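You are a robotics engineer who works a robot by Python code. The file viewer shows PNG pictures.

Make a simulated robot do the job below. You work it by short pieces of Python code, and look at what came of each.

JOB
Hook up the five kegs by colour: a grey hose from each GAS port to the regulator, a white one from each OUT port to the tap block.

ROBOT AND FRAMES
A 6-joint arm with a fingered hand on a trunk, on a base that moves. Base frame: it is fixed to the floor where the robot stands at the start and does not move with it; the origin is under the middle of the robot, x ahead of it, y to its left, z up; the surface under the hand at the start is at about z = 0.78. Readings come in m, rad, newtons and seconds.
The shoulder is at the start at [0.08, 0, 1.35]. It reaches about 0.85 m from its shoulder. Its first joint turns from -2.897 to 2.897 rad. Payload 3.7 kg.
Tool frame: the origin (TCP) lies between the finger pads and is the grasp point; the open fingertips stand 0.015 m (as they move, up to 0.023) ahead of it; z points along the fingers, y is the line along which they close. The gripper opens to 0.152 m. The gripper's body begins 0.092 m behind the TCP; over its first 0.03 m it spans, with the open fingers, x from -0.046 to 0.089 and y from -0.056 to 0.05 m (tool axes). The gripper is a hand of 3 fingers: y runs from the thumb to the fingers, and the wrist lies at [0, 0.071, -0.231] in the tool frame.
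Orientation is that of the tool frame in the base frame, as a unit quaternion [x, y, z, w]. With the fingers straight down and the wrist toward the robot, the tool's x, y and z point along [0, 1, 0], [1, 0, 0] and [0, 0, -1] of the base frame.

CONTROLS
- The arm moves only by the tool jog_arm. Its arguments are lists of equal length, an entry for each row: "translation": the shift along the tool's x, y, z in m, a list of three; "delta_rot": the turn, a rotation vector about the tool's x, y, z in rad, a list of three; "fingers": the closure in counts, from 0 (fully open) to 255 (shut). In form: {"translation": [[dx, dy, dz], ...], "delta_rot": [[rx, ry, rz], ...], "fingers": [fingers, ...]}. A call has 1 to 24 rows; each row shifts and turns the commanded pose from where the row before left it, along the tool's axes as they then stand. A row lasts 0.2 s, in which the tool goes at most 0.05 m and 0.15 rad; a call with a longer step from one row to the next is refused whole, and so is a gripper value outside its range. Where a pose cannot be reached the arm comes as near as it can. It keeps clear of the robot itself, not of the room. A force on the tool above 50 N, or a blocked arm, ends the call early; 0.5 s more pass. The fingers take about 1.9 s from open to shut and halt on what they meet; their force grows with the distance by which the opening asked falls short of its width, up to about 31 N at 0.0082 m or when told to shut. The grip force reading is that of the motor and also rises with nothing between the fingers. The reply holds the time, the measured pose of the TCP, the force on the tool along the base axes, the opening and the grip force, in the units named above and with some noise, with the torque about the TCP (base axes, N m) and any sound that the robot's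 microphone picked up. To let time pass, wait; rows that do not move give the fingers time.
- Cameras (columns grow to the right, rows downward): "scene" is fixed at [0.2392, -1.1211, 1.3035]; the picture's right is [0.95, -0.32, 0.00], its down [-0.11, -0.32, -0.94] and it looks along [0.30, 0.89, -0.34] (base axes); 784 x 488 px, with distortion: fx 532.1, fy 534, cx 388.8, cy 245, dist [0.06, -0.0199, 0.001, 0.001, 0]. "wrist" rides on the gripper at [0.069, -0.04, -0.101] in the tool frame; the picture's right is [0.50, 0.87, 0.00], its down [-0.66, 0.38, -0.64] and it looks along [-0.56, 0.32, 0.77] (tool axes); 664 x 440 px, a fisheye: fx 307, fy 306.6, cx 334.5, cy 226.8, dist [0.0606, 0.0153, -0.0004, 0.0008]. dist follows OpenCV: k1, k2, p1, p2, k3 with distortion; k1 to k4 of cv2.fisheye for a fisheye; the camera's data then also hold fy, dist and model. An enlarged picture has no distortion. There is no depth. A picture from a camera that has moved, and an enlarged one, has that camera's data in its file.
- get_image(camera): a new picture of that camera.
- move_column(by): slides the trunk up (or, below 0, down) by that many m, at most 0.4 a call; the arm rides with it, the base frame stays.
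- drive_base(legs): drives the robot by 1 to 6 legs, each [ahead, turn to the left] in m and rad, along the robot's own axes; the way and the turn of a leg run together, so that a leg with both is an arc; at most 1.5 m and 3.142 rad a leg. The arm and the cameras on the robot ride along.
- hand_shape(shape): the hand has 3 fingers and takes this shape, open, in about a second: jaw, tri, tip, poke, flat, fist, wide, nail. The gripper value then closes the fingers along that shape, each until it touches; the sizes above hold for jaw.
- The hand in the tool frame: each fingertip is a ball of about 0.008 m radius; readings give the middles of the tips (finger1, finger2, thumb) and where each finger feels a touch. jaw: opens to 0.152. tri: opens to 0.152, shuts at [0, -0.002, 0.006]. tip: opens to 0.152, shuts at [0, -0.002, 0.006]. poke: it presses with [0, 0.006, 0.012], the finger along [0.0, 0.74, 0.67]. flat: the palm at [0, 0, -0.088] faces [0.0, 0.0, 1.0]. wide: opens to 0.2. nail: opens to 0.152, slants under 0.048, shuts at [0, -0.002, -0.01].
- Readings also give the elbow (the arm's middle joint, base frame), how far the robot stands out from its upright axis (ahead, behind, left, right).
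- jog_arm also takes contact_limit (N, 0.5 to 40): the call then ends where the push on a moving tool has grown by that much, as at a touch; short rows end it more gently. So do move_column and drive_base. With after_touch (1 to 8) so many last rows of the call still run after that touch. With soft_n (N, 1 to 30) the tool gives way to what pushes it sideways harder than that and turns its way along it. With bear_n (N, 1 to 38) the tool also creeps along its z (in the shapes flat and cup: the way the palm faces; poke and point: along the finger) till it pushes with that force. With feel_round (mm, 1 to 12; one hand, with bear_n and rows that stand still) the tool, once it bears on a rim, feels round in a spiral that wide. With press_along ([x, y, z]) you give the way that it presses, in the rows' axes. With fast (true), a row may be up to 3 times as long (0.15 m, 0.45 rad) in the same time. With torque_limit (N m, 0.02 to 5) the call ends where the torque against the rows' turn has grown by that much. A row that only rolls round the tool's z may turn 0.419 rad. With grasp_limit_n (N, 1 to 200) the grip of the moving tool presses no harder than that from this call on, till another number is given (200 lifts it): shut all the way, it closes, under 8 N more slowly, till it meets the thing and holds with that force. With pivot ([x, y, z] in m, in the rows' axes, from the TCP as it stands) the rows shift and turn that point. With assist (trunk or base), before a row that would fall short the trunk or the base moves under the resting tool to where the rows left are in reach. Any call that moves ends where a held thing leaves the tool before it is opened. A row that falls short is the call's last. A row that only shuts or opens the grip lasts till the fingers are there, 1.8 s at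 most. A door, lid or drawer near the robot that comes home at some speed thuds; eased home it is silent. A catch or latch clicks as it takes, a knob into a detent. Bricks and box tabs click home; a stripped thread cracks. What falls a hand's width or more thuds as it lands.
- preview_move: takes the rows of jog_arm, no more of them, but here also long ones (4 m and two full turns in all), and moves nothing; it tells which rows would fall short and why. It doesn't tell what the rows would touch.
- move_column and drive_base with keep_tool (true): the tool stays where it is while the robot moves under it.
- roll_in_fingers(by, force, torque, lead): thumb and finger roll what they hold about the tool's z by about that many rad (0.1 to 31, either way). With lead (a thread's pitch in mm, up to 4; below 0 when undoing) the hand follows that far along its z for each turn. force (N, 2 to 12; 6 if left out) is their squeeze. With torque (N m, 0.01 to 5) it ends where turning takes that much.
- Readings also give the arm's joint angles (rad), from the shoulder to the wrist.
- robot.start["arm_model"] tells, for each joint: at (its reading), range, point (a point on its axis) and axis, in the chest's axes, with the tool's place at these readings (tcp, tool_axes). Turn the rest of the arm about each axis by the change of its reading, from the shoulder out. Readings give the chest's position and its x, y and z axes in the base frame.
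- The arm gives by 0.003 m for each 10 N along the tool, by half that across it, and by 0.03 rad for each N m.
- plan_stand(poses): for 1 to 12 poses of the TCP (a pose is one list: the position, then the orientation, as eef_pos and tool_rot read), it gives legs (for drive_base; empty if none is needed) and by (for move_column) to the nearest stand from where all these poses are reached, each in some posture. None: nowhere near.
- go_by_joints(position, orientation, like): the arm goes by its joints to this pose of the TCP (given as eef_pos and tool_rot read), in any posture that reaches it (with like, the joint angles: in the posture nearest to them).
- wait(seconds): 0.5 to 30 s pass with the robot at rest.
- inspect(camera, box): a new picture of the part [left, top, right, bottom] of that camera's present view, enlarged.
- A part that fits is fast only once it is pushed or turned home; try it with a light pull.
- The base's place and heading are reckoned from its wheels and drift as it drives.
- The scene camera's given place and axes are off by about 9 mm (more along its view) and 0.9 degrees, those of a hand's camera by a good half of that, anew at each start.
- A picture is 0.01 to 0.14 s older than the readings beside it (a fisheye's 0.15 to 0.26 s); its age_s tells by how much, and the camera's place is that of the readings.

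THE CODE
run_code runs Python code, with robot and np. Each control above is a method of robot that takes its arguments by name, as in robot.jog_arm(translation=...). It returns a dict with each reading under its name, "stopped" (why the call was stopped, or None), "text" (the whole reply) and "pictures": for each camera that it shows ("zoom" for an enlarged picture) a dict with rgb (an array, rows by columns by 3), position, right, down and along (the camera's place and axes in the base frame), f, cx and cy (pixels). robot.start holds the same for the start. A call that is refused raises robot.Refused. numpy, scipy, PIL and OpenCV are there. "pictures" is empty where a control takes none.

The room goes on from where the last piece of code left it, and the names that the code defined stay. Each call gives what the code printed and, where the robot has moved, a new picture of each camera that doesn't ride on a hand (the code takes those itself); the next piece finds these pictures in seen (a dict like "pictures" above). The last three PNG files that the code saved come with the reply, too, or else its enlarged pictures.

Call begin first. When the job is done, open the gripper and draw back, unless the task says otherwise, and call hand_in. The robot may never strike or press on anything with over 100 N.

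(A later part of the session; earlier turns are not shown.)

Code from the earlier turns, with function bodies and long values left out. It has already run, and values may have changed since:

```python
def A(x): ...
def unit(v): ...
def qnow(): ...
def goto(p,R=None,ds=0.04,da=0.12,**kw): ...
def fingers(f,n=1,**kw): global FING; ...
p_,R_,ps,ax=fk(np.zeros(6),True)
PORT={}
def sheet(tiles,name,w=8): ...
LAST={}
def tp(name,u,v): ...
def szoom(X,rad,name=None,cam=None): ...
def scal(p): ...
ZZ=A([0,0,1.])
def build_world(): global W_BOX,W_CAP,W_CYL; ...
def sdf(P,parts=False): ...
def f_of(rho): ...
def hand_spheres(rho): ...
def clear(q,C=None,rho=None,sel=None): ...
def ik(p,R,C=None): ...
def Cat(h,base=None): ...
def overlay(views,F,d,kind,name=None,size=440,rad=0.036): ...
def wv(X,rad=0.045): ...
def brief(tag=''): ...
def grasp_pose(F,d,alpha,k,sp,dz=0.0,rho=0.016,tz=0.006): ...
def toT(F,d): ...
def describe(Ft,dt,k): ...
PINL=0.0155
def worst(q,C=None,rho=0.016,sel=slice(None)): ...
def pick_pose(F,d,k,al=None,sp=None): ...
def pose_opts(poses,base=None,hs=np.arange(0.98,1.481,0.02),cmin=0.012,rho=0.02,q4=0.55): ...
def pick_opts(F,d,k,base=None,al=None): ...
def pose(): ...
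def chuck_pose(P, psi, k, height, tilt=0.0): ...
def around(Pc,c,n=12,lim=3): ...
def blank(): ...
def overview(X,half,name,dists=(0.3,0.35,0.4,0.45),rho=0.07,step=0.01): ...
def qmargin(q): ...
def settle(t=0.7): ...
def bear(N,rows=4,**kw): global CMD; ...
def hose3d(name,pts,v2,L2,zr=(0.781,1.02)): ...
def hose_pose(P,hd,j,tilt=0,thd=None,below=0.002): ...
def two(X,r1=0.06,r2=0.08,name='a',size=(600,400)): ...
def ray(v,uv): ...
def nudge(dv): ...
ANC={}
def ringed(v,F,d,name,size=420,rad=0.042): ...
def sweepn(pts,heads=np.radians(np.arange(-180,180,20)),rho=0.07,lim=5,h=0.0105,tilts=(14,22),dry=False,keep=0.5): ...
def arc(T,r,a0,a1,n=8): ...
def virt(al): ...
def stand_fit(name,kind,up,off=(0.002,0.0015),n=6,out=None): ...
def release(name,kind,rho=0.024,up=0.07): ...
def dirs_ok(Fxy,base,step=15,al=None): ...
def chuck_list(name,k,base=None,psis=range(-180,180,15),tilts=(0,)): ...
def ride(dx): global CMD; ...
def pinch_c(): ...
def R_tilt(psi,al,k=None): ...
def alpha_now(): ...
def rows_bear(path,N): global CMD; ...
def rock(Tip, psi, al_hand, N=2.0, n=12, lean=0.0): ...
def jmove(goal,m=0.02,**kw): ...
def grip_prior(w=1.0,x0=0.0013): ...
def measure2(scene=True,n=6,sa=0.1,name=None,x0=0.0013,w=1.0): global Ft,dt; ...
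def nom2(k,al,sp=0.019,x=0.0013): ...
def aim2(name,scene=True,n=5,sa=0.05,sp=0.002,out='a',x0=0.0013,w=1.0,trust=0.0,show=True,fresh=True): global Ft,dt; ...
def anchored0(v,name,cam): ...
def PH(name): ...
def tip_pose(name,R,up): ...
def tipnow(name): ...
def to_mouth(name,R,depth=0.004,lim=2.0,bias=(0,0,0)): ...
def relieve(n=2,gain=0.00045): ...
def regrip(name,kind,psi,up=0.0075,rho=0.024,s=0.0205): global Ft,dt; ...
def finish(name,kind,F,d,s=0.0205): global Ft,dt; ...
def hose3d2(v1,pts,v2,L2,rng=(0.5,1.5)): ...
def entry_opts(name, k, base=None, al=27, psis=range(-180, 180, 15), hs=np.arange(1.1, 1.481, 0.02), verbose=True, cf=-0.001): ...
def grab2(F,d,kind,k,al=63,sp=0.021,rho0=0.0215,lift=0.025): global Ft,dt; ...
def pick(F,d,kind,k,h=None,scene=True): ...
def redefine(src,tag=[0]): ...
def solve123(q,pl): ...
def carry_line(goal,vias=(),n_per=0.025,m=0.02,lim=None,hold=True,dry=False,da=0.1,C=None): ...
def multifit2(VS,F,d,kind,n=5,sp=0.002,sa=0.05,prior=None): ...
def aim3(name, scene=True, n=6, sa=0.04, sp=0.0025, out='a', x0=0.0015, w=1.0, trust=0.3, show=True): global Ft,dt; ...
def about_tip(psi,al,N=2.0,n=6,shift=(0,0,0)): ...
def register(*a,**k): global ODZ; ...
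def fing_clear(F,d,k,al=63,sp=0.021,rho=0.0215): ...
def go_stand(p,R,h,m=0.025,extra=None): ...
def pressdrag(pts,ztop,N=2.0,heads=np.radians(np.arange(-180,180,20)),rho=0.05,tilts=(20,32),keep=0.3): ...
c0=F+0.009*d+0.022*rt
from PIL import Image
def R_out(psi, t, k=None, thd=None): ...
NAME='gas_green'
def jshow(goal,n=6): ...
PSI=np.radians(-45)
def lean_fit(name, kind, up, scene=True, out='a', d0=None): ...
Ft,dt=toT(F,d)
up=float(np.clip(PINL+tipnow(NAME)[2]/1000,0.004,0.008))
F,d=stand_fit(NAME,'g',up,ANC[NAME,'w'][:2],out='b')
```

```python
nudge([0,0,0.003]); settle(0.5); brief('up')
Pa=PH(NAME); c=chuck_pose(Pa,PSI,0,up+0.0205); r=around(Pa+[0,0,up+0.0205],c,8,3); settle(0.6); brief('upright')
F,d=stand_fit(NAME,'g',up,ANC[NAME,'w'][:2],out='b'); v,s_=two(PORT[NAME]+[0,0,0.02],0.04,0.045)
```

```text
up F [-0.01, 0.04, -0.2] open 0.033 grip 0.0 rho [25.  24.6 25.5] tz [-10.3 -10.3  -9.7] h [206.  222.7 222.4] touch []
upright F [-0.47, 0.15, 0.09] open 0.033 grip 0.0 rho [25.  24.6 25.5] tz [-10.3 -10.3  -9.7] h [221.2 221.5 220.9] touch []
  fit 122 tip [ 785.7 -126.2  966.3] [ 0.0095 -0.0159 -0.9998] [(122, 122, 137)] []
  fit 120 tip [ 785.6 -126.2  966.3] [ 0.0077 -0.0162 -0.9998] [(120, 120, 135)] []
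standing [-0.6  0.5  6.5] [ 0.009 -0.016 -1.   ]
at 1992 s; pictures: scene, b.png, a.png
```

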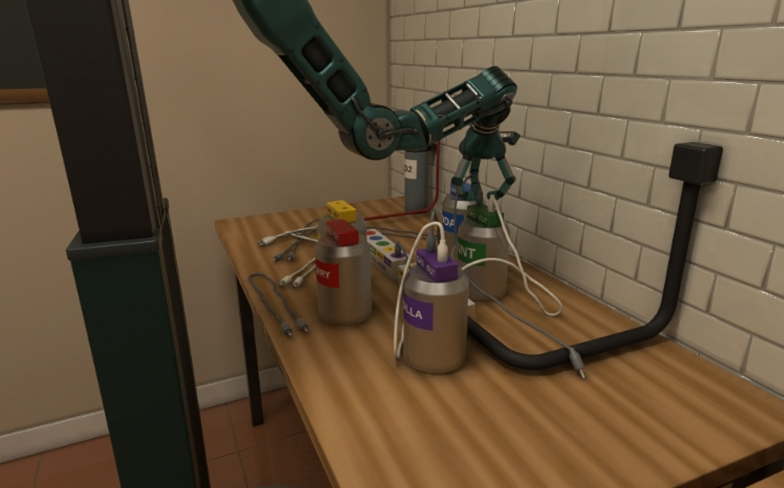

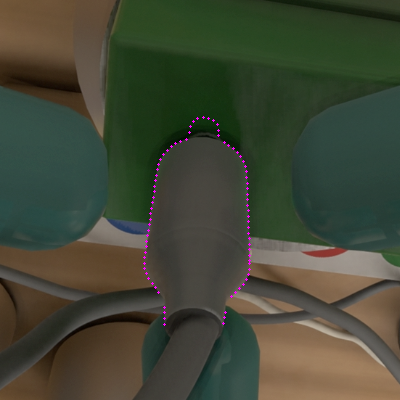

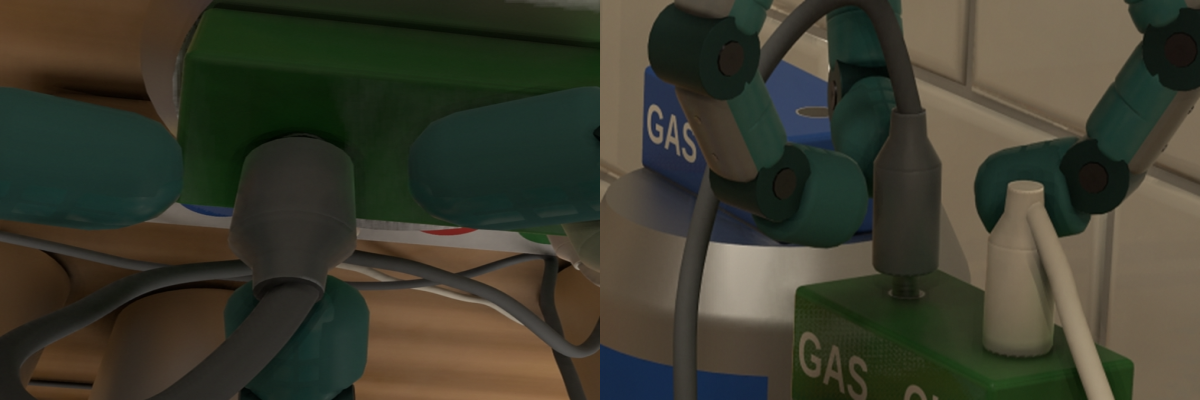

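```python
sn=finish(NAME,'g',F,d)
if sn: release(NAME,'g')
else: two(PORT[NAME]+[0,0,0.02],0.04,0.045)
```

```text
chuck F [-0.3, -0.24, -1.97] open 0.0123 grip 6.2 rho [13.5 14.4 13.9] tz [-10.  -10.1  -9.1] h [221.1 221.3 220.4] touch [[8, 3, -10], [-7, 2, -10], [1, -8, -10]]
chuck F [0.05, -0.71, -1.99] open 0.0111 grip 13.6 rho [13.5 11.9 13.9] tz [-10.  -10.3  -9.1] h [221.2 221.6 220.5] touch [[8, 2, -5], [-7, 3, -8], [0, -8, -11]]
6N tip xy [-1.4 -0.7] depth 9.1 tilt 0.2 F [0.07, -1.57, 4.46] grip 31.6 0.0109 []
12N tip xy [-0.6 -0.5] depth 11.4 tilt 0.4 F [-0.38, -1.76, 9.99] grip 30.7 0.0111 []
20N tip xy [-0.9  0.2] depth 16.7 tilt 0.7 F [-0.95, -2.3, 15.87] grip 30.8 0.012 ['heard: snap']
    {'heard': 'snap'} None
pressed F [-0.95, -2.3, 15.87] open 0.012 grip 30.8 rho [13.2 12.6 12.9] tz [-11.3 -11.  -11.3] h [215.  214.6 215.2] touch [[9, 2, -5], [-7, 3, -4], [1, -8, -8]]
eased tip xy [-0.5 -2.1] depth 14.1 tilt 0.1 F [-0.01, -1.74, 6.98] grip 31.0 0.011 []
SNAP
open F [-0.16, -0.16, 0.2] open 0.0314 grip 0.1 rho [24.4 23.3 25.8] tz [-10.2 -10.1 -10.5] h [214.8 215.  215.4] touch []
up F [-0.2, -0.1, 0.0] open 0.0314 grip 0.0 rho [24.4 23.3 25.8] tz [-10.2 -10.1 -10.5] h [283.9 284.1 284.5] touch []
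at 2010 s; pictures: scene, 2878_zoom.png
```

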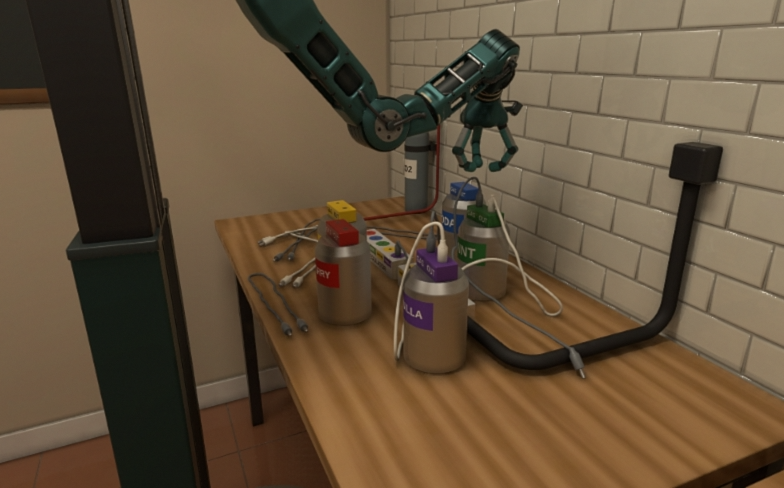

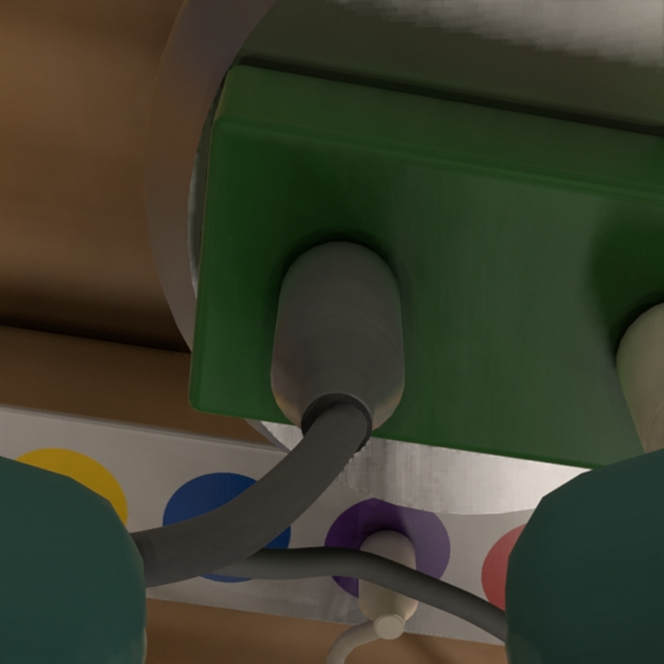

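```python
p,R=pose(); goto(p+[0,0,0.04],R)
overview((0.76,-0.53),0.13,'a',dists=(0.22,0.26,0.3),step=0.01)
s=szoom(A([0.76,-0.53,0.81]),0.08); Image.fromarray(s['rgb']).save('b.png')
```

```text
at 2016 s; pictures: scene, a.png, b.png
```

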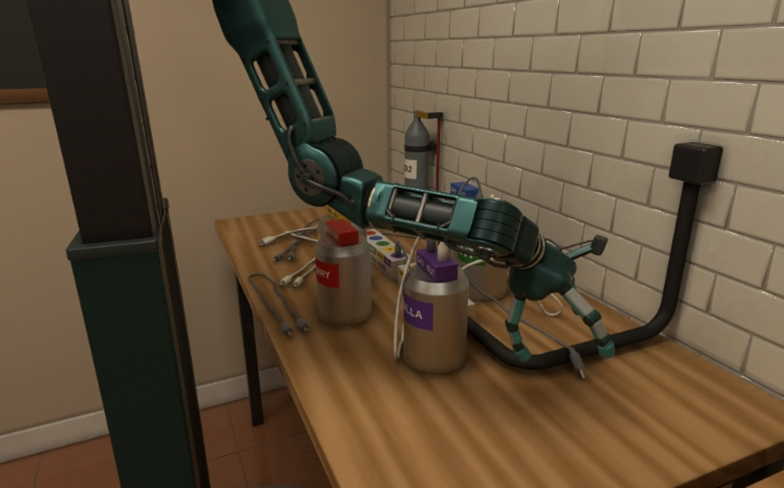

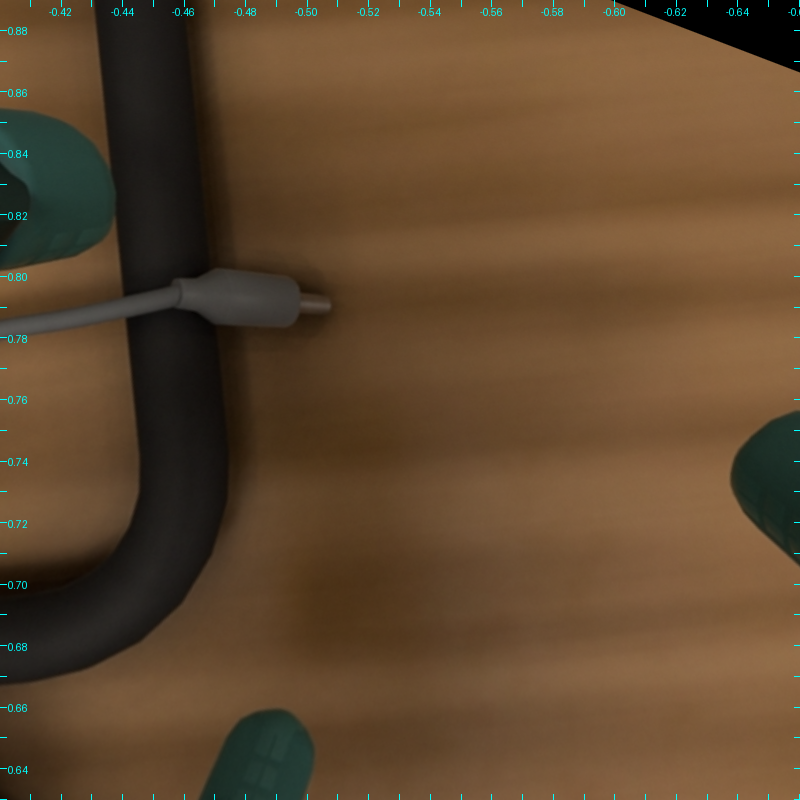

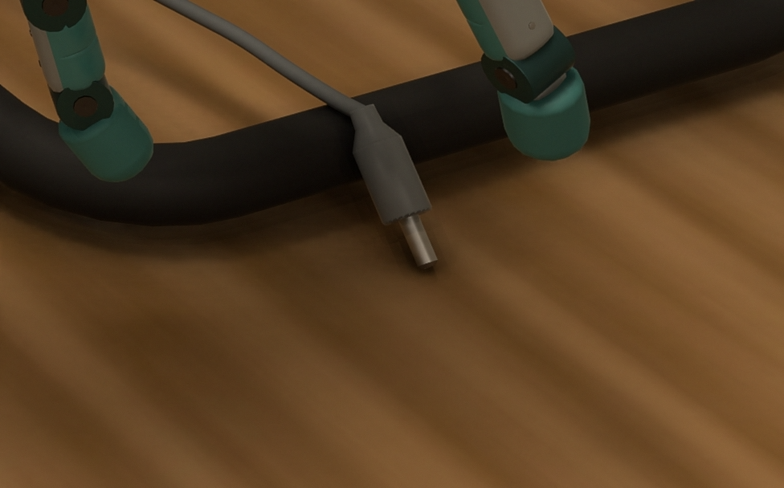

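```python
X=A([0.792,-0.485,0.80]); vs=[wv(X,0.045),scal(szoom(X,0.045))]
d0=unit(A([-0.05,-0.82,-0.57])); F0=A([0.791,-0.507,0.783])-PINL*d0
def pr(F,d): return np.r_[((F+PINL*d)[2]-0.7825)*1500]
sc,F,d,info,v2,sh=multifit2(vs,F0,d0,'g',6,0.003,0.08,pr); print(F,d,info,sh,np.degrees(np.arcsin(-d[2]))); sheet(overlay(v2,F,d,'g',size=400),'a.png',2)
for k in (0,2):
    for b in [(0.233,-0.25,-0.014),(0.15,-0.25,-0.014)]:
        print('base',b); entry_opts('reg_green',k,b)
```

```text
[ 0.7909 -0.4946  0.7932] [ 0.0494 -0.7251 -0.6869] [(161, 185, 189), (185, 214, 216)] [[0.0013 0.0009]] 43.3833375358356
base (0.233, -0.25, -0.014)
   0 (0.43, -150, 1.46, 0.002, 0.009, [-1.08, 0.36, 0.88, -1.09, -1.14, -0.95], (1.34, 1.48))
   0 (0.146, -90, 1.38, 0.002, 0.003, [-0.73, 0.14, 1.51, 0.19, -0.66, -2.88], (1.38, 1.4))
   0 (0.477, -75, 1.48, 0.002, 0.005, [-0.65, 0.31, 0.88, 1.07, -0.46, 2.33], (1.44, 1.48))
   0 (0.453, -60, 1.44, 0.002, 0.007, [-0.59, 0.34, 0.99, 1.01, -0.8, 2.28], (1.36, 1.48))
   0 (0.47, -45, 1.42, 0.002, 0.007, [-0.56, 0.45, 0.89, 1.05, -1.05, 2.11], (1.36, 1.44))
   0 (0.565, -30, 1.38, 0.002, 0.008, [-0.55, 0.55, 0.87, 1.02, -1.32, 2.04], (1.34, 1.4))
   0 (0.508, -15, 1.34, 0.002, 0.009, [-0.56, 0.67, 0.8, 1.0, -1.55, 1.95], (1.3, 1.36))
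   0 (0.258, 0, 1.3, 0.002, 0.009, [-0.59, 0.81, 0.68, 0.97, -1.76, 1.84], (1.28, 1.3))
base (0.15, -0.25, -0.014)
   0 (0.432, -150, 1.4, 0.002, 0.009, [-0.92, 0.46, 0.96, -1.01, -1.09, -1.21], (1.3, 1.44))
   0 (0.472, -75, 1.42, 0.002, 0.005, [-0.53, 0.49, 0.82, 0.95, -0.62, 2.43], (1.36, 1.44))
   0 (0.453, -60, 1.36, 0.002, 0.007, [-0.49, 0.54, 0.97, 0.92, -0.98, 2.4], (1.32, 1.4))
   0 (0.47, -45, 1.32, 0.002, 0.007, [-0.47, 0.66, 0.89, 0.97, -1.24, 2.26], (1.3, 1.36))
   0 (0.358, -30, 1.28, 0.002, 0.008, [-0.47, 0.82, 0.73, 1.0, -1.45, 2.11], (1.26, 1.28))
base (0.233, -0.25, -0.014)
   2 (0.51, -180, 1.44, 0.002, 0.009, [-0.88, 0.54, 0.84, 0.17, -1.53, 0.85], (1.4, 1.44))
   2 (0.38, -165, 1.44, 0.002, 0.009, [-0.87, 0.52, 0.88, 0.13, -1.59, 0.59], (1.42, 1.46))
   2 (0.29, -150, 1.44, 0.002, 0.009, [-0.86, 0.51, 0.9, 0.07, -1.62, 0.32], (1.42, 1.46))
   2 (0.266, -135, 1.44, 0.002, 0.007, [-0.84, 0.5, 0.91, 0.01, -1.64, 0.04], (1.44, 1.46))
   2 (0.418, -60, 1.42, 0.002, 0.007, [-0.78, 0.57, 0.87, -0.22, -1.5, -1.3], (1.36, 1.44))
   2 (0.399, -45, 1.4, 0.002, 0.007, [-0.78, 0.58, 0.93, -0.23, -1.51, -1.57], (1.34, 1.44))
   2 (0.444, -30, 1.4, 0.002, 0.008, [-0.78, 0.61, 0.87, -0.22, -1.42, -1.82], (1.32, 1.42))
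   2 (0.511, -15, 1.38, 0.002, 0.009, [-0.79, 0.62, 0.92, -0.2, -1.43, -2.09], (1.32, 1.42))
   2 (0.6, 0, 1.38, 0.002, 0.009, [-0.8, 0.65, 0.87, -0.16, -1.36, -2.34], (1.3, 1.4))
   2 (0.489, 15, 1.36, 0.002, 0.009, [-0.81, 0.66, 0.94, -0.12, -1.4, -2.6], (1.3, 1.4))
   2 (0.238, 30, 1.4, 0.002, 0.009, [-0.82, 0.72, 0.66, -0.07, -1.16, -2.84], (1.3, 1.4))
   2 (0.553, 75, 1.38, 0.002, 0.007, [-0.86, 0.68, 0.82, 0.1, -1.3, 2.67], (1.3, 1.4))
   2 (0.6, 90, 1.36, 0.002, 0.007, [-0.88, 0.64, 0.96, 0.15, -1.43, 2.43], (1.3, 1.4))
   2 (0.6, 105, 1.38, 0.002, 0.007, [-0.89, 0.63, 0.91, 0.19, -1.41, 2.16], (1.3, 1.42))
   2 (0.587, 120, 1.38, 0.002, 0.007, [-0.89, 0.6, 0.96, 0.21, -1.49, 1.92], (1.32, 1.42))
   2 (0.583, 135, 1.4, 0.002, 0.007, [-0.9, 0.59, 0.91, 0.23, -1.48, 1.65], (1.34, 1.44))
   2 (0.579, 150, 1.42, 0.002, 0.008, [-0.9, 0.58, 0.85, 0.22, -1.47, 1.38], (1.36, 1.44))
   2 (0.503, 165, 1.42, 0.002, 0.009, [-0.89, 0.54, 0.91, 0.21, -1.55, 1.13], (1.38, 1.44))
base (0.15, -0.25, -0.014)
   2 (0.373, -180, 1.36, 0.002, 0.009, [-0.76, 0.74, 0.78, 0.15, -1.69, 0.75], (1.36, 1.36))
   2 (0.298, -60, 1.34, 0.002, 0.007, [-0.67, 0.81, 0.72, -0.22, -1.55, -1.43], (1.3, 1.34))
   2 (0.312, -45, 1.32, 0.002, 0.007, [-0.67, 0.83, 0.74, -0.23, -1.55, -1.69], (1.26, 1.34))
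   2 (0.336, -30, 1.3, 0.002, 0.008, [-0.68, 0.86, 0.76, -0.21, -1.54, -1.96], (1.24, 1.32))
   2 (0.418, -15, 1.28, 0.002, 0.009, [-0.68, 0.89, 0.78, -0.18, -1.53, -2.22], (1.24, 1.3))
   2 (0.484, 0, 1.26, 0.002, 0.009, [-0.69, 0.92, 0.8, -0.14, -1.53, -2.47], (1.22, 1.3))
   2 (0.379, 15, 1.24, 0.002, 0.009, [-0.7, 0.94, 0.82, -0.09, -1.55, -2.72], (1.22, 1.28))
   2 (0.387, 60, 1.26, 0.002, 0.007, [-0.74, 0.94, 0.74, 0.07, -1.47, 2.82], (1.22, 1.28))
   2 (0.472, 75, 1.26, 0.002, 0.007, [-0.75, 0.92, 0.78, 0.12, -1.51, 2.58], (1.22, 1.28))
   2 (0.48, 90, 1.28, 0.002, 0.007, [-0.76, 0.9, 0.75, 0.17, -1.5, 2.32], (1.22, 1.3))
   2 (0.516, 105, 1.28, 0.002, 0.007, [-0.77, 0.87, 0.82, 0.2, -1.58, 2.08], (1.22, 1.32))
   2 (0.496, 120, 1.3, 0.002, 0.007, [-0.77, 0.84, 0.81, 0.22, -1.59, 1.82], (1.26, 1.32))
   2 (0.473, 135, 1.32, 0.002, 0.007, [-0.78, 0.81, 0.79, 0.23, -1.6, 1.55], (1.28, 1.34))
   2 (0.453, 150, 1.34, 0.002, 0.008, [-0.77, 0.78, 0.77, 0.22, -1.61, 1.29], (1.32, 1.34))
   2 (0.385, 165, 1.36, 0.002, 0.009, [-0.77, 0.77, 0.72, 0.19, -1.61, 1.01], (1.34, 1.36))
at 2016 s; pictures: a.png
```

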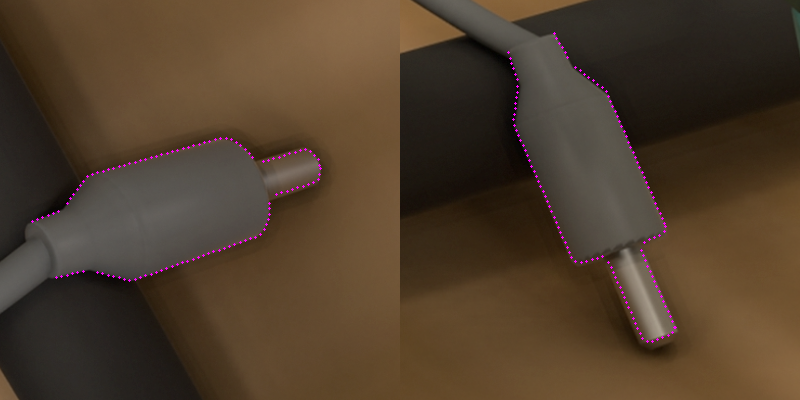

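```python
GF,Gd=F.copy(),d.copy()
H=hand_spheres(0.0215); H2=hand_spheres(0.016)
for k in (0,2):
  for al in (20,26,32,38,44):
    g=grasp_pose(GF,Gd,np.radians(al),k,0.0205,dz=0.0,rho=0.016,tz=-0.010)
    c=(sdf(g[0]+H[:,:3]@g[1].T)-H[:,3]); c2=(sdf(g[0]+H2[:,:3]@g[1].T)-H2[:,3])
    o=pose_opts([g,(g[0]+[0,0,0.05],g[1])]); b=max(o) if o else None
    print(k,al,'open',np.round(c[:21].reshape(3,7).min(1)*1000,1),'shut',np.round(c2[:21].reshape(3,7).min(1)*1000,1),b,None if b is None else ik(*g,Cat(b[1])).round(2))
chuck_list('reg_green',0); blank()
```

```text
0 20 open [ 29.3 -16.  -14.2] shut [ 24.3 -13.4 -11.8] (0.396, 1.4, 0.28, 0.02) [ 0.39  0.53  0.8   0.29 -0.78  1.86]
0 26 open [ 29.5 -15.  -13.4] shut [ 24.6 -12.5 -11.1] (0.375, 1.4, 0.21, 0.027) [ 0.43  0.57  0.73  0.42 -0.83  1.79]
0 32 open [ 26.6 -13.8 -12.3] shut [ 24.7 -11.5 -10.1] (0.386, 1.38, 0.27, 0.019) [ 0.47  0.59  0.79  0.49 -0.98  1.79]
0 38 open [ 23.7 -12.5 -11.1] shut [ 22.9 -10.4  -9.1] (0.388, 1.36, 0.29, 0.017) [ 0.52  0.62  0.81  0.57 -1.1   1.8 ]
0 44 open [ 20.6 -11.1  -9.7] shut [20.4 -9.2 -7.9] (0.376, 1.34, 0.27, 0.018) [ 0.55  0.67  0.79  0.65 -1.2   1.81]
2 20 open [-16.  -14.2  29.3] shut [-13.4 -11.8  24.3] (0.181, 1.34, 0.1, 0.014) [ 0.15  0.65  0.62 -1.23 -1.25 -1.37]
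2 26 open [-15.  -13.4  29.5] shut [-12.5 -11.1  24.6] None None
2 32 open [-13.8 -12.3  26.6] shut [-11.5 -10.1  24.7] (0.198, 1.36, 0.04, 0.026) [ 0.22  0.69  0.56 -1.02 -1.15 -1.47]
2 38 open [-12.5 -11.1  23.7] shut [-10.4  -9.1  22.9] (0.235, 1.36, 0.06, 0.029) [ 0.26  0.71  0.58 -0.9  -1.13 -1.57]
2 44 open [-11.1  -9.7  20.6] shut [-9.2 -7.9 20.4] (0.308, 1.34, 0.21, 0.016) [ 0.31  0.69  0.73 -0.74 -1.2  -1.76]
   chuck (0.34, -165, 0, 1.38, 0.12, 0.037, 0.011) [-0.98, 0.61, 0.94, -0.69, -1.67, -1.41]
   chuck (0.53, -150, 0, 1.4, 0.31, 0.038, 0.011) [-0.98, 0.54, 0.98, -0.7, -1.49, -1.6]
   chuck (0.54, -135, 0, 1.42, 0.33, 0.039, 0.011) [-0.98, 0.48, 1.01, -0.68, -1.29, -1.79]
   chuck (0.58, -120, 0, 1.44, 0.33, 0.047, 0.011) [-0.96, 0.44, 1.01, -0.63, -1.08, -2.0]
   chuck (0.6, -105, 0, 1.44, 0.42, 0.053, 0.011) [-0.93, 0.39, 1.09, -0.5, -0.95, -2.3]
   chuck (0.53, -90, 0, 1.46, 0.23, 0.05, 0.011) [-0.89, 0.37, 1.04, -0.33, -0.77, -2.63]
   chuck (0.44, -60, 0, 1.48, 0.14, 0.052, 0.011) [-0.8, 0.39, 0.92, 0.28, -0.65, 2.72]
   chuck (0.6, -45, 0, 1.46, 0.31, 0.063, 0.011) [-0.76, 0.39, 1.0, 0.48, -0.84, 2.36]
   chuck (0.6, -30, 0, 1.44, 0.36, 0.066, 0.011) [-0.72, 0.42, 1.04, 0.6, -1.04, 2.09]
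   chuck (0.6, -15, 0, 1.42, 0.37, 0.065, 0.011) [-0.7, 0.46, 1.04, 0.66, -1.25, 1.87]
   chuck (0.6, 0, 0, 1.4, 0.34, 0.067, 0.011) [-0.69, 0.52, 1.02, 0.69, -1.45, 1.67]
   chuck (0.49, 15, 0, 1.4, 0.19, 0.066, 0.011) [-0.69, 0.6, 0.88, 0.69, -1.57, 1.43]
   chuck (0.34, 30, 0, 1.38, 0.04, 0.065, 0.011) [-0.7, 0.67, 0.83, 0.66, -1.74, 1.24]
at 2016 s; pictures: a.png
```

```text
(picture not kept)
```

```python
print(W_CAP.round(3))
o=LAST['a'][3]['position']; a1,a2=tp('a',171,277),tp('a',150,92); n=unit(np.cross(a1-o,a2-o)); sc_=scal(s)
LP=[]
for uv in [(300,160),(450,113),(600,73)]:
    oo,r=ray(sc_,A(uv,float)); t=((o-oo)@n)/(r@n); LP.append(oo+t*r); print((oo+t*r).round(4))
LP=A(LP); c0=LP.mean(0); ax=unit(LP[-1]-LP[0])
def dline(P): Q=P-c0; return np.linalg.norm(Q-np.outer(Q@ax,ax),axis=1)-0.015
print('plug clearance',[(round(s_*1000),round(float(dline((GF-s_*Gd)[None])[0]*1000),1)) for s_ in (0.02,0.024,0.03,0.0365)])
for al in (20,30,40,50,56):
  for sp in (0.018,0.021):
    g=grasp_pose(GF,Gd,np.radians(al),0,sp,dz=0.0,rho=0.016,tz=-0.010)
    print(al,sp,np.round((dline(g[0]+H[:21,:3]@g[1].T)-H[:21,3]).reshape(3,7)[1:,:3]*1000,1).tolist(),np.round((dline(g[0]+H2[:21,:3]@g[1].T)-H2[:21,3]).reshape(3,7)[1:,:3]*1000,1).tolist())
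blank()
```

```text
[[ 0.675 -0.29   0.803  0.685 -0.43   0.803  0.014]
 [ 0.685 -0.43   0.803  0.73  -0.463  0.803  0.014]
 [ 0.73  -0.463  0.803  0.97  -0.44   0.803  0.014]
 [ 0.97  -0.44   0.803  0.995 -0.44   0.85   0.014]
 [ 0.995 -0.44   0.85   0.995 -0.44   1.15   0.014]
 [ 0.62   0.21   0.803  0.61   0.37   0.8    0.006]
 [ 0.61   0.37   0.8    0.65   0.4    0.8    0.006]
 [ 0.65   0.4    0.8    0.9    0.42   0.8    0.006]
 [ 0.9    0.42   0.8    0.92   0.425  1.1    0.006]
 [ 0.671 -0.264  0.837  0.671 -0.264  0.865  0.008]
 [ 0.791 -0.172  0.982  0.791 -0.172  1.01   0.008]
 [ 0.662 -0.172  0.837  0.662 -0.172  0.865  0.008]
 [ 0.582 -0.391  0.981  0.582 -0.391  1.009  0.008]
 [ 0.581 -0.344  0.981  0.581 -0.344  1.009  0.008]
 [ 0.645  0.006  0.836  0.645  0.006  0.864  0.008]
 [ 0.786 -0.126  0.981  0.786 -0.126  1.009  0.008]]
Traceback (most recent call last):
  File "code304", line 5, in <module>
    oo,r=ray(sc_,A(uv,float)); t=((o-oo)@n)/(r@n); LP.append(oo+t*r); print((oo+t*r).round(4))
                 ~^^^^^^^^^^
TypeError: A() takes 1 positional argument but 2 were given
at 2016 s; pictures: none, as the robot has not moved
```

```python
LP=[]
for uv in [(300,160),(450,113),(600,73)]:
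    oo,r=ray(sc_,A(uv)*1.0); t=((o-oo)@n)/(r@n); LP.append(oo+t*r); print((oo+t*r).round(4))
LP=A(LP); c0=LP.mean(0); ax=unit(LP[-1]-LP[0])
def dline(P): Q=P-c0; return np.linalg.norm(Q-np.outer(Q@ax,ax),axis=1)-0.015
print('plug clearance',[(round(s_*1000),round(float(dline((GF-s_*Gd)[None])[0]*1000),1)) for s_ in (0.02,0.024,0.03,0.0365)])
for al in (20,30,40,50,56):
  for sp in (0.018,0.021):
    g=grasp_pose(GF,Gd,np.radians(al),0,sp,dz=0.0,rho=0.016,tz=-0.010)
    print(al,sp,np.round((dline(g[0]+H[:21,:3]@g[1].T)-H[:21,3]).reshape(3,7)[1:,:3]*1000,1).tolist(),np.round((dline(g[0]+H2[:21,:3]@g[1].T)-H2[:21,3]).reshape(3,7)[1:,:3]*1000,1).tolist())
blank()
```

```text
[ 0.7752 -0.4614  0.7961]
[ 0.8386 -0.4544  0.7969]
[ 0.9074 -0.4455  0.7936]
plug clearance [(20, 7.7), (24, 6.7), (30, 6.6), (36, 8.3)]
20 0.018 [[-3.1, -9.8, -15.2], [-1.1, -6.9, -11.8]] [[-0.4, -7.1, -12.8], [1.2, -4.6, -9.7]]
20 0.021 [[-4.1, -10.1, -14.2], [-2.2, -7.4, -11.4]] [[-1.4, -7.5, -12.2], [0.1, -5.2, -9.5]]
30 0.018 [[-3.1, -8.9, -12.9], [-1.1, -6.0, -9.7]] [[-0.4, -6.3, -10.9], [1.2, -3.9, -7.9]]
30 0.021 [[-4.0, -9.0, -11.7], [-2.1, -6.3, -9.1]] [[-1.4, -6.7, -10.1], [0.1, -4.3, -7.5]]
40 0.018 [[-3.0, -7.7, -10.4], [-1.0, -4.9, -7.4]] [[-0.4, -5.4, -8.8], [1.2, -3.0, -5.9]]
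40 0.021 [[-3.9, -7.7, -9.2], [-1.9, -5.1, -6.6]] [[-1.4, -5.7, -8.0], [0.1, -3.4, -5.4]]
50 0.018 [[-2.8, -6.4, -7.9], [-0.8, -3.7, -4.9]] [[-0.4, -4.4, -6.6], [1.2, -2.0, -3.7]]
50 0.021 [[-3.7, -6.3, -6.7], [-1.7, -3.7, -4.1]] [[-1.4, -4.6, -5.8], [0.1, -2.4, -3.3]]
56 0.018 [[-2.7, -5.6, -6.4], [-0.7, -2.8, -3.4]] [[-0.4, -3.8, -5.4], [1.2, -1.4, -2.5]]
56 0.021 [[-3.5, -5.4, -5.2], [-1.5, -2.9, -2.6]] [[-1.4, -4.0, -4.6], [0.1, -1.7, -2.0]]
at 2016 s; pictures: a.png
```

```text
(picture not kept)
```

```python
HP=hose3d('a',[(2,327),(50,320),(100,310),(150,299)],sc_,[(80,-38),(160,0),(240,38),(300,80),(355,112)])
Pg=HP[0]; tan=unit(HP[-1]-HP[0]); print(Pg,tan,np.degrees(np.arctan2(tan[1],tan[0])))
Pe=A([0.785,-0.295,0.795])
H=hand_spheres(0.024)
for j in range(3):
  for hd in (-175,5):
    for tl,thd in [(0,0),(15,0),(20,-45),(20,-90),(20,45)]:
        g=hose_pose(Pg,np.radians(hd),j,np.radians(tl),np.radians(thd)); g2=(g[0]+Pe-Pg,g[1])
        o=pose_opts([g,(g[0]+[0,0,0.05],g[1]),g2]); c=min((sdf(x[0]+H[:,:3]@x[1].T)-H[:,3]).min() for x in (g,g2))
        if o: print(j,hd,tl,thd,max(o),round(c,3))
blank()
```

```text
(2, 327) [ 0.7799 -0.4195  0.817 ] 0.3
(50, 320) [ 0.782  -0.4323  0.816 ] 0.2
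(100, 310) [ 0.7849 -0.4458  0.815 ] 0.6
(150, 299) [ 0.788  -0.4599  0.815 ] 0.9
[ 0.7799 -0.4195  0.817 ] [ 0.1973 -0.9791 -0.0485] -78.60600899011048
2 5 0 0 (0.365, 1.44, 0.19, 0.03) -0.006
2 5 15 0 (0.366, 1.44, 0.19, 0.029) -0.006
2 5 20 -45 (0.369, 1.44, 0.2, 0.029) -0.005
2 5 20 -90 (0.369, 1.44, 0.19, 0.03) -0.005
2 5 20 45 (0.363, 1.44, 0.19, 0.029) -0.006
at 2016 s; pictures: a.png
```

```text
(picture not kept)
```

```python
Pg=A([0.7745,-0.392,0.8205]); Pe=A([0.775,-0.285,0.797]); out=[]
for j in range(3):
  for hd in (-169,11):
    for tl,thd in [(0,0),(15,0),(20,-45),(20,-90),(20,45),(30,-45)]:
        g=hose_pose(Pg,np.radians(hd),j,tl,np.radians(thd)); g2=(g[0]+Pe-Pg,g[1])
        o=pose_opts([g,(g[0]+[0,0,0.05],g[1]),g2]); c=min((sdf(x[0]+H[:,:3]@x[1].T)-H[:,3]).min() for x in (g,g2))
        if o: print(j,hd,tl,thd,max(o),round(c,3),ik(*g,Cat(max(o)[1])).round(2))
print(qnow()); blank()
```

```text
0 -169 0 0 (0.377, 1.4, 0.43, 0.013) 0.003 [ 0.19  0.42  1.04 -0.51 -0.94 -2.29]
0 -169 20 45 (0.357, 1.46, 0.26, 0.016) -0.001 [ 0.35  0.38  0.81 -0.14 -0.46 -2.42]
1 -169 0 0 (0.212, 1.38, 0.12, 0.015) 0.003 [ 0.43  0.68  0.64  0.7  -1.45  1.33]
1 11 20 45 (0.396, 1.4, 0.41, 0.016) -0.004 [ 0.28  0.49  0.96 -0.4  -1.34 -1.41]
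2 11 0 0 (0.456, 1.44, 0.32, 0.026) 0.007 [ 0.37  0.44  0.84  0.54 -0.74  2.27]
[ 0.775  0.305  1.203  0.963 -1.187  1.285]
at 2016 s; pictures: a.png
```

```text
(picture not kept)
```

```python
g=hose_pose(Pg,np.radians(11),2); fingers(f_of(0.024)); go_stand(g[0]+[0,0,0.05],g[1],1.44)
r=goto(*g,ds=0.005,contact_limit=3); settle(0.5); brief('at hose'); two(Pg,0.05,0.07,name='b')
fingers(255,2,grasp_limit_n=6); settle(0.5); brief('shut'); two(Pg,0.05,0.07,name='a')
```

```text
at hose F [-0.46, -0.52, 0.18] open 0.0317 grip 0.0 rho [24.7 24.1 25.9] tz [ -9.6 -10.2  -9.8] h [38.7 39.3 38.9] touch []
shut F [0.22, -0.35, -0.04] open 0.0 grip 6.1 rho [ 9.6  9.5 10.8] tz [-8.  -8.9 -7.3] h [37.1 38.  36.4] touch []
at 2026 s; pictures: scene, b.png, a.png
```

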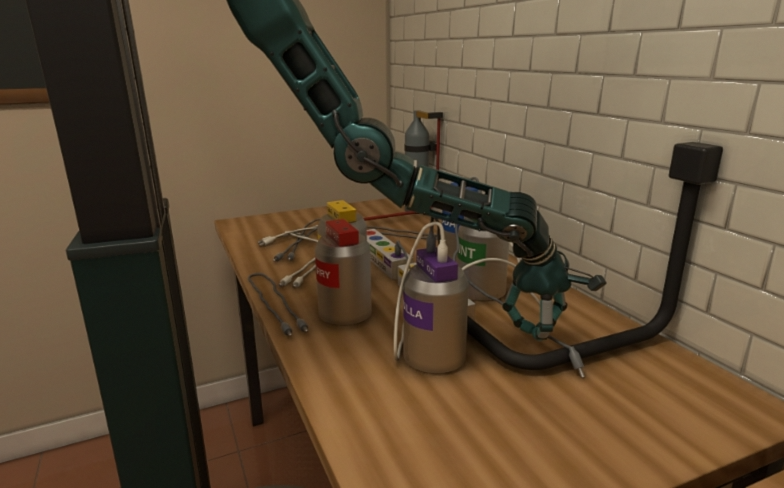

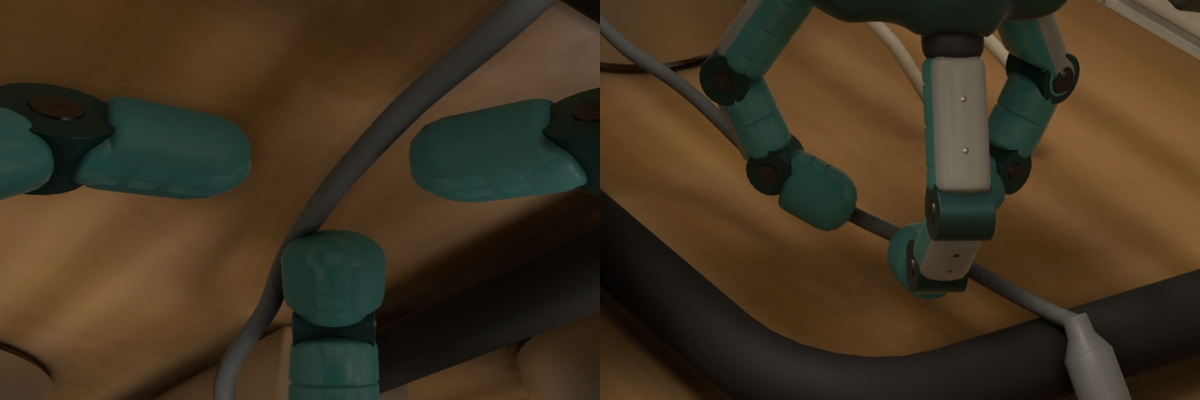

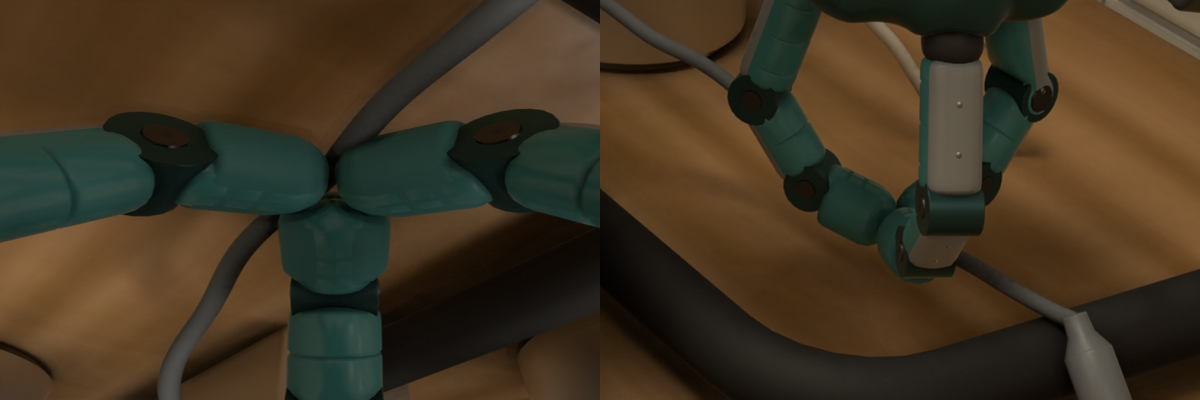

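```python
fingers(f_of(0.024),2); settle(0.5); r=goto(g[0]+[0.001,0,-0.009],g[1],ds=0.003,contact_limit=3); settle(0.5); brief('at hose')
fingers(255,2,grasp_limit_n=6); settle(0.5); brief('shut'); two(Pg,0.05,0.07,name='a')
```

```text
at hose F [0.06, 0.13, 0.13] open 0.0323 grip 0.2 rho [23.6 23.6 25.5] tz [ -9.9 -10.   -9.6] h [28.6 28.7 28.3] touch []
shut F [-0.12, -0.4, -0.06] open 0.0024 grip 5.7 rho [ 8.9 12.  11.3] tz [-8.8 -8.1 -8.8] h [27.4 26.7 27.4] touch []
at 2032 s; pictures: scene, a.png
```

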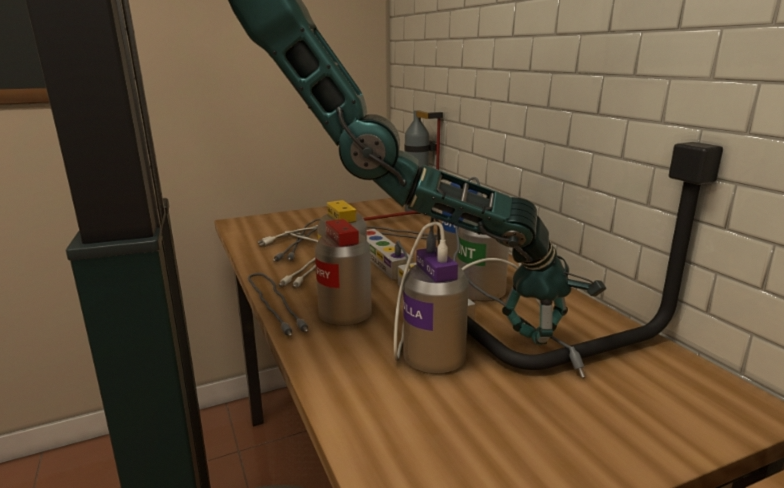

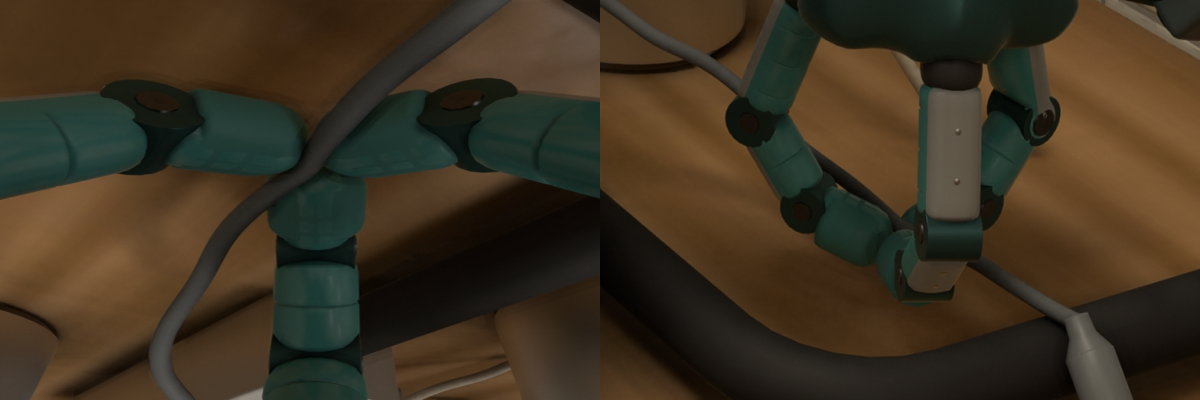

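```python
p,R=pose()
for dp in ([0,0.0,0.05],[0,0.03,0.09],[0.0,0.06,0.10]):
    q=ik(p+dp,R); print(round(qmargin(q),2),round(clear(q,None,0.016),3))
goto(p+[0,0.0,0.05],R,ds=0.008); goto(p+[0,0.03,0.09],R,ds=0.008); goto(p+[0.0,0.06,0.10],R,ds=0.008); settle(1); brief()
two(pose()[0]+[0,-0.02,-0.04],0.09,0.13,name='a')
```

```text
0.54 0.045
0.37 0.061
0.28 0.067
 F [0.05, -0.28, -0.71] open 0.0025 grip 5.7 rho [ 8.9  9.9 11.3] tz [ -8.8 -10.1  -8.8] h [127.6 128.9 127.6] touch []
at 2038 s; pictures: scene, a.png
```

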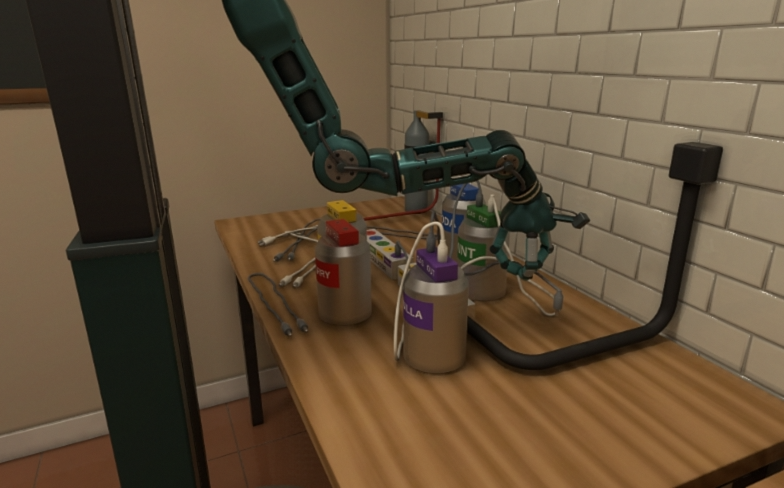

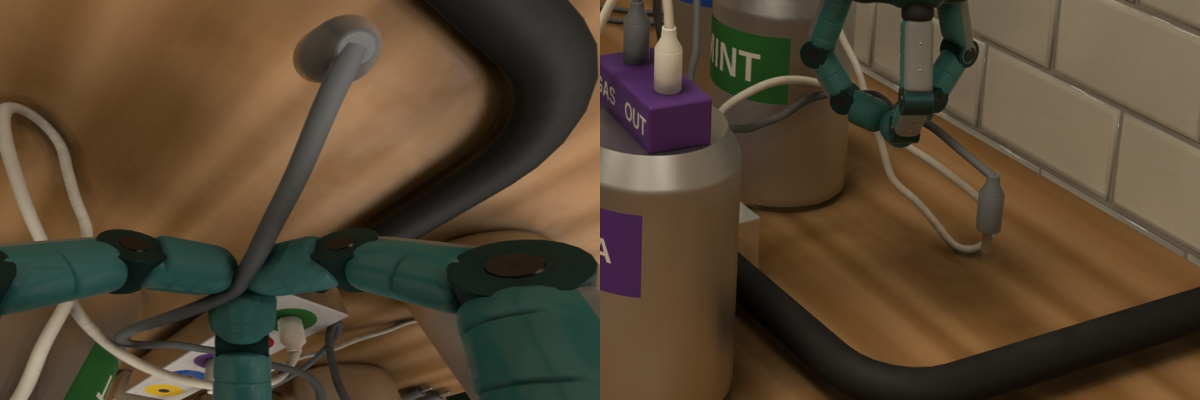

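```python
p,R=pose(); print(p)
for dp in ([0,0.012,-0.045],[0,0.035,-0.08],[0,0.045,-0.105]):
    q=ik(p+dp,R); print(round(qmargin(q),2),worst(q,None,0.024))
for dp in ([0,0.012,-0.045],[0,0.035,-0.08],[0,0.045,-0.105]):
    r=goto(p+dp,R,ds=0.005,contact_limit=3)
    if r['stopped']: break
settle(0.5); brief(); two(pose()[0]+[0,-0.04,0],0.09,0.13,name='b')
fingers(f_of(0.024),2); settle(0.5); p,R=pose(); goto(p+[0,-0.01,0.07],R,ds=0.008,contact_limit=3); settle(1)
two(A([0.79,-0.35,0.79]),0.09,0.13,name='a')
```

```text
[ 0.7739 -0.3333  0.8988]
0.31 (37, 35, 0.0446)
0.3 (10, 4, 0.0335)
0.32 (14, 0, 0.0157)
 F [0.12, -0.14, -0.02] open 0.0025 grip 6.0 rho [ 8.9  9.9 11.3] tz [ -8.8 -10.1  -8.8] h [22.3 23.6 22.3] touch []
at 2051 s; pictures: scene, b.png, a.png
```

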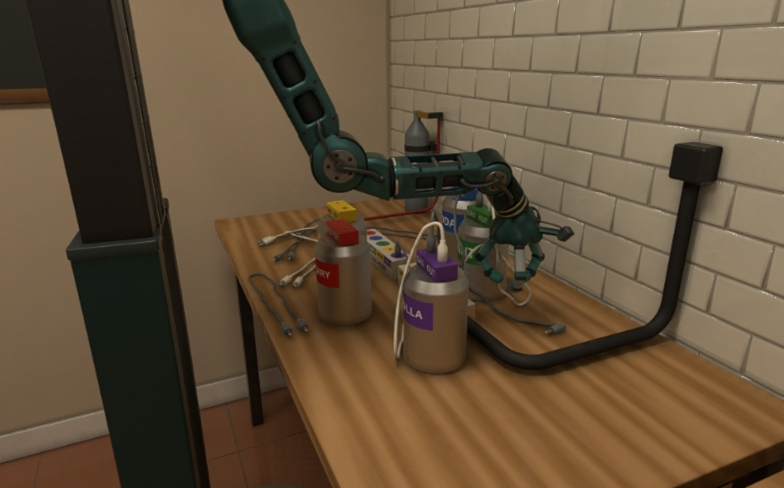

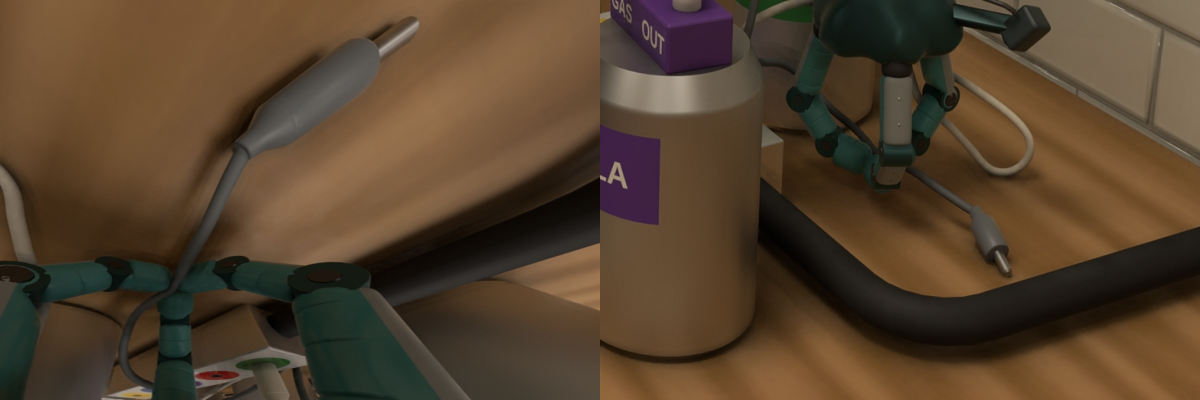

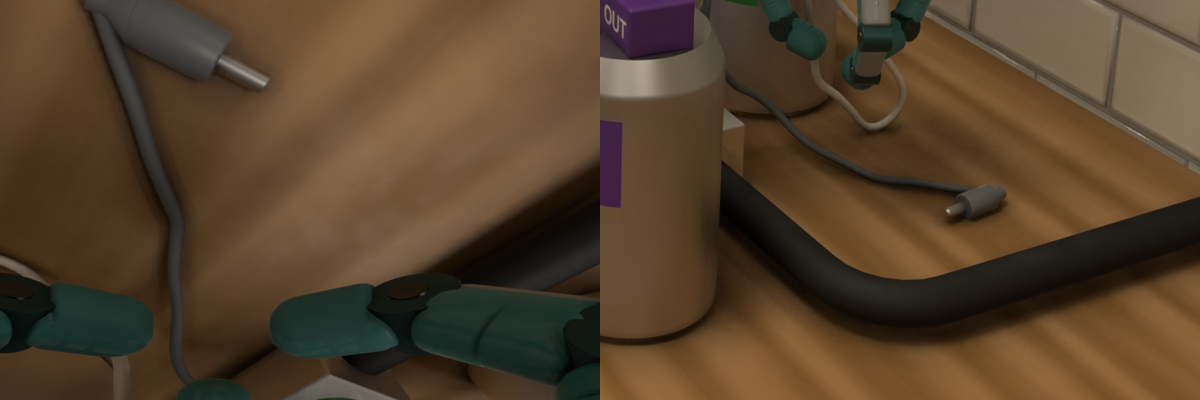

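```python
overview((0.81,-0.36),0.13,'a',dists=(0.22,0.26,0.3),step=0.01)
```

```text
at 2055 s; pictures: scene, a.png
```

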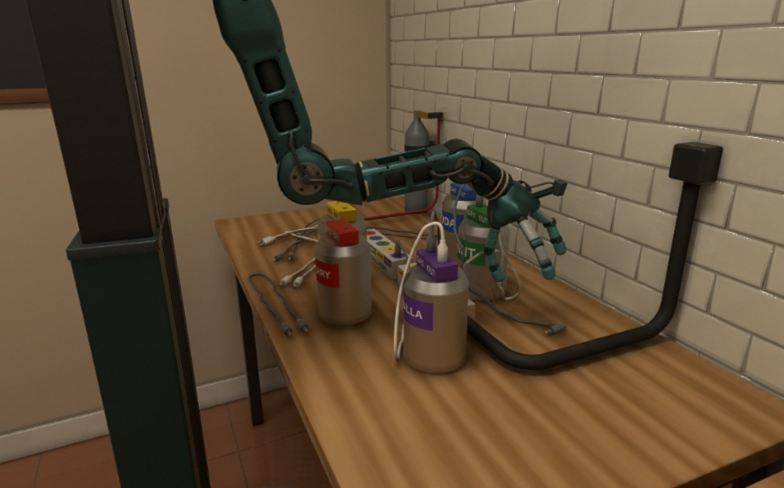

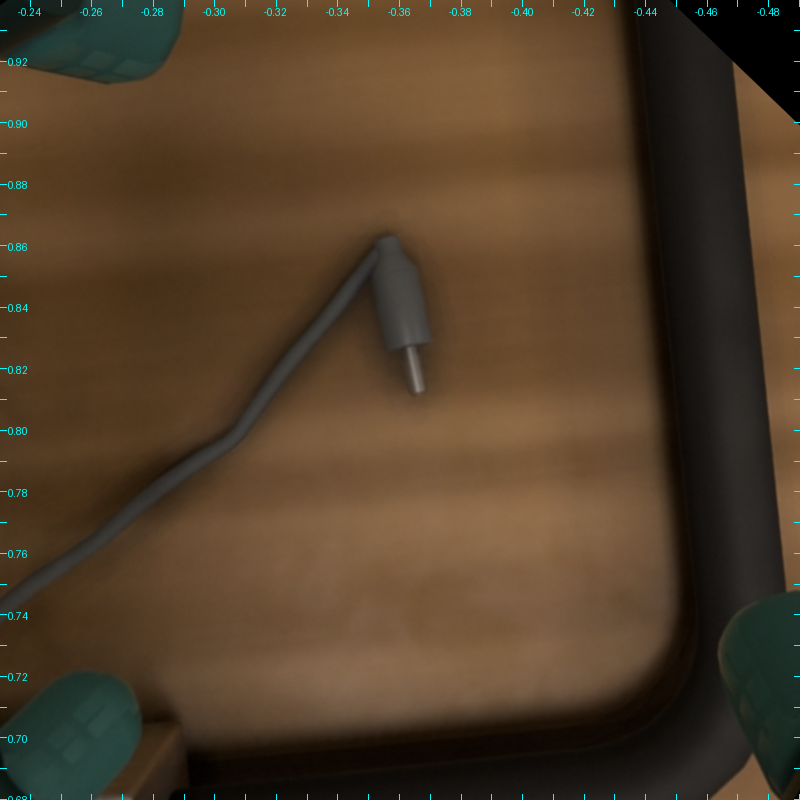

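```python
T=A([0.862,-0.356,0.788])
for hd in (-130,-115,-100):
    d=A([np.cos(np.radians(hd)),np.sin(np.radians(hd)),0]); F=T+0.0365*d
    for k in (0,2):
        for b in (None,(0.30,-0.251,-0.014)):
            o=pick_opts(F,d,k,b,63); print(hd,k,b,max(o) if o else None, ik(*pick_pose(F,d,k,63,0.021),Cat(max(o)[1],b)).round(2) if o else '')
o=sweepn(arc(T,0.046,165,238),dry=True)
blank()
```

```text
-130 0 None None 
-130 0 (0.3, -0.251, -0.014) None 
-130 2 None None 
-130 2 (0.3, -0.251, -0.014) None 
-115 0 None (0.118, 1.26, 0.04, 0.014) [ 0.06  0.72  0.91 -0.29 -1.11  2.9 ]
-115 0 (0.3, -0.251, -0.014) (0.144, 1.32, 0.04, 0.017) [ 0.07  0.47  1.15 -0.29 -1.09  2.89]
-115 2 None None 
-115 2 (0.3, -0.251, -0.014) None 
-100 0 None (0.409, 1.3, 0.34, 0.018) [ 0.09  0.67  0.86 -0.13 -0.95  2.6 ]
-100 0 (0.3, -0.251, -0.014) (0.565, 1.4, 0.28, 0.048) [ 0.1   0.49  0.8  -0.15 -0.71  2.62]
-100 2 None None 
-100 2 (0.3, -0.251, -0.014) None 
sweep 0.37 1.34 2 -80 14
at 2055 s; pictures: a.png
```

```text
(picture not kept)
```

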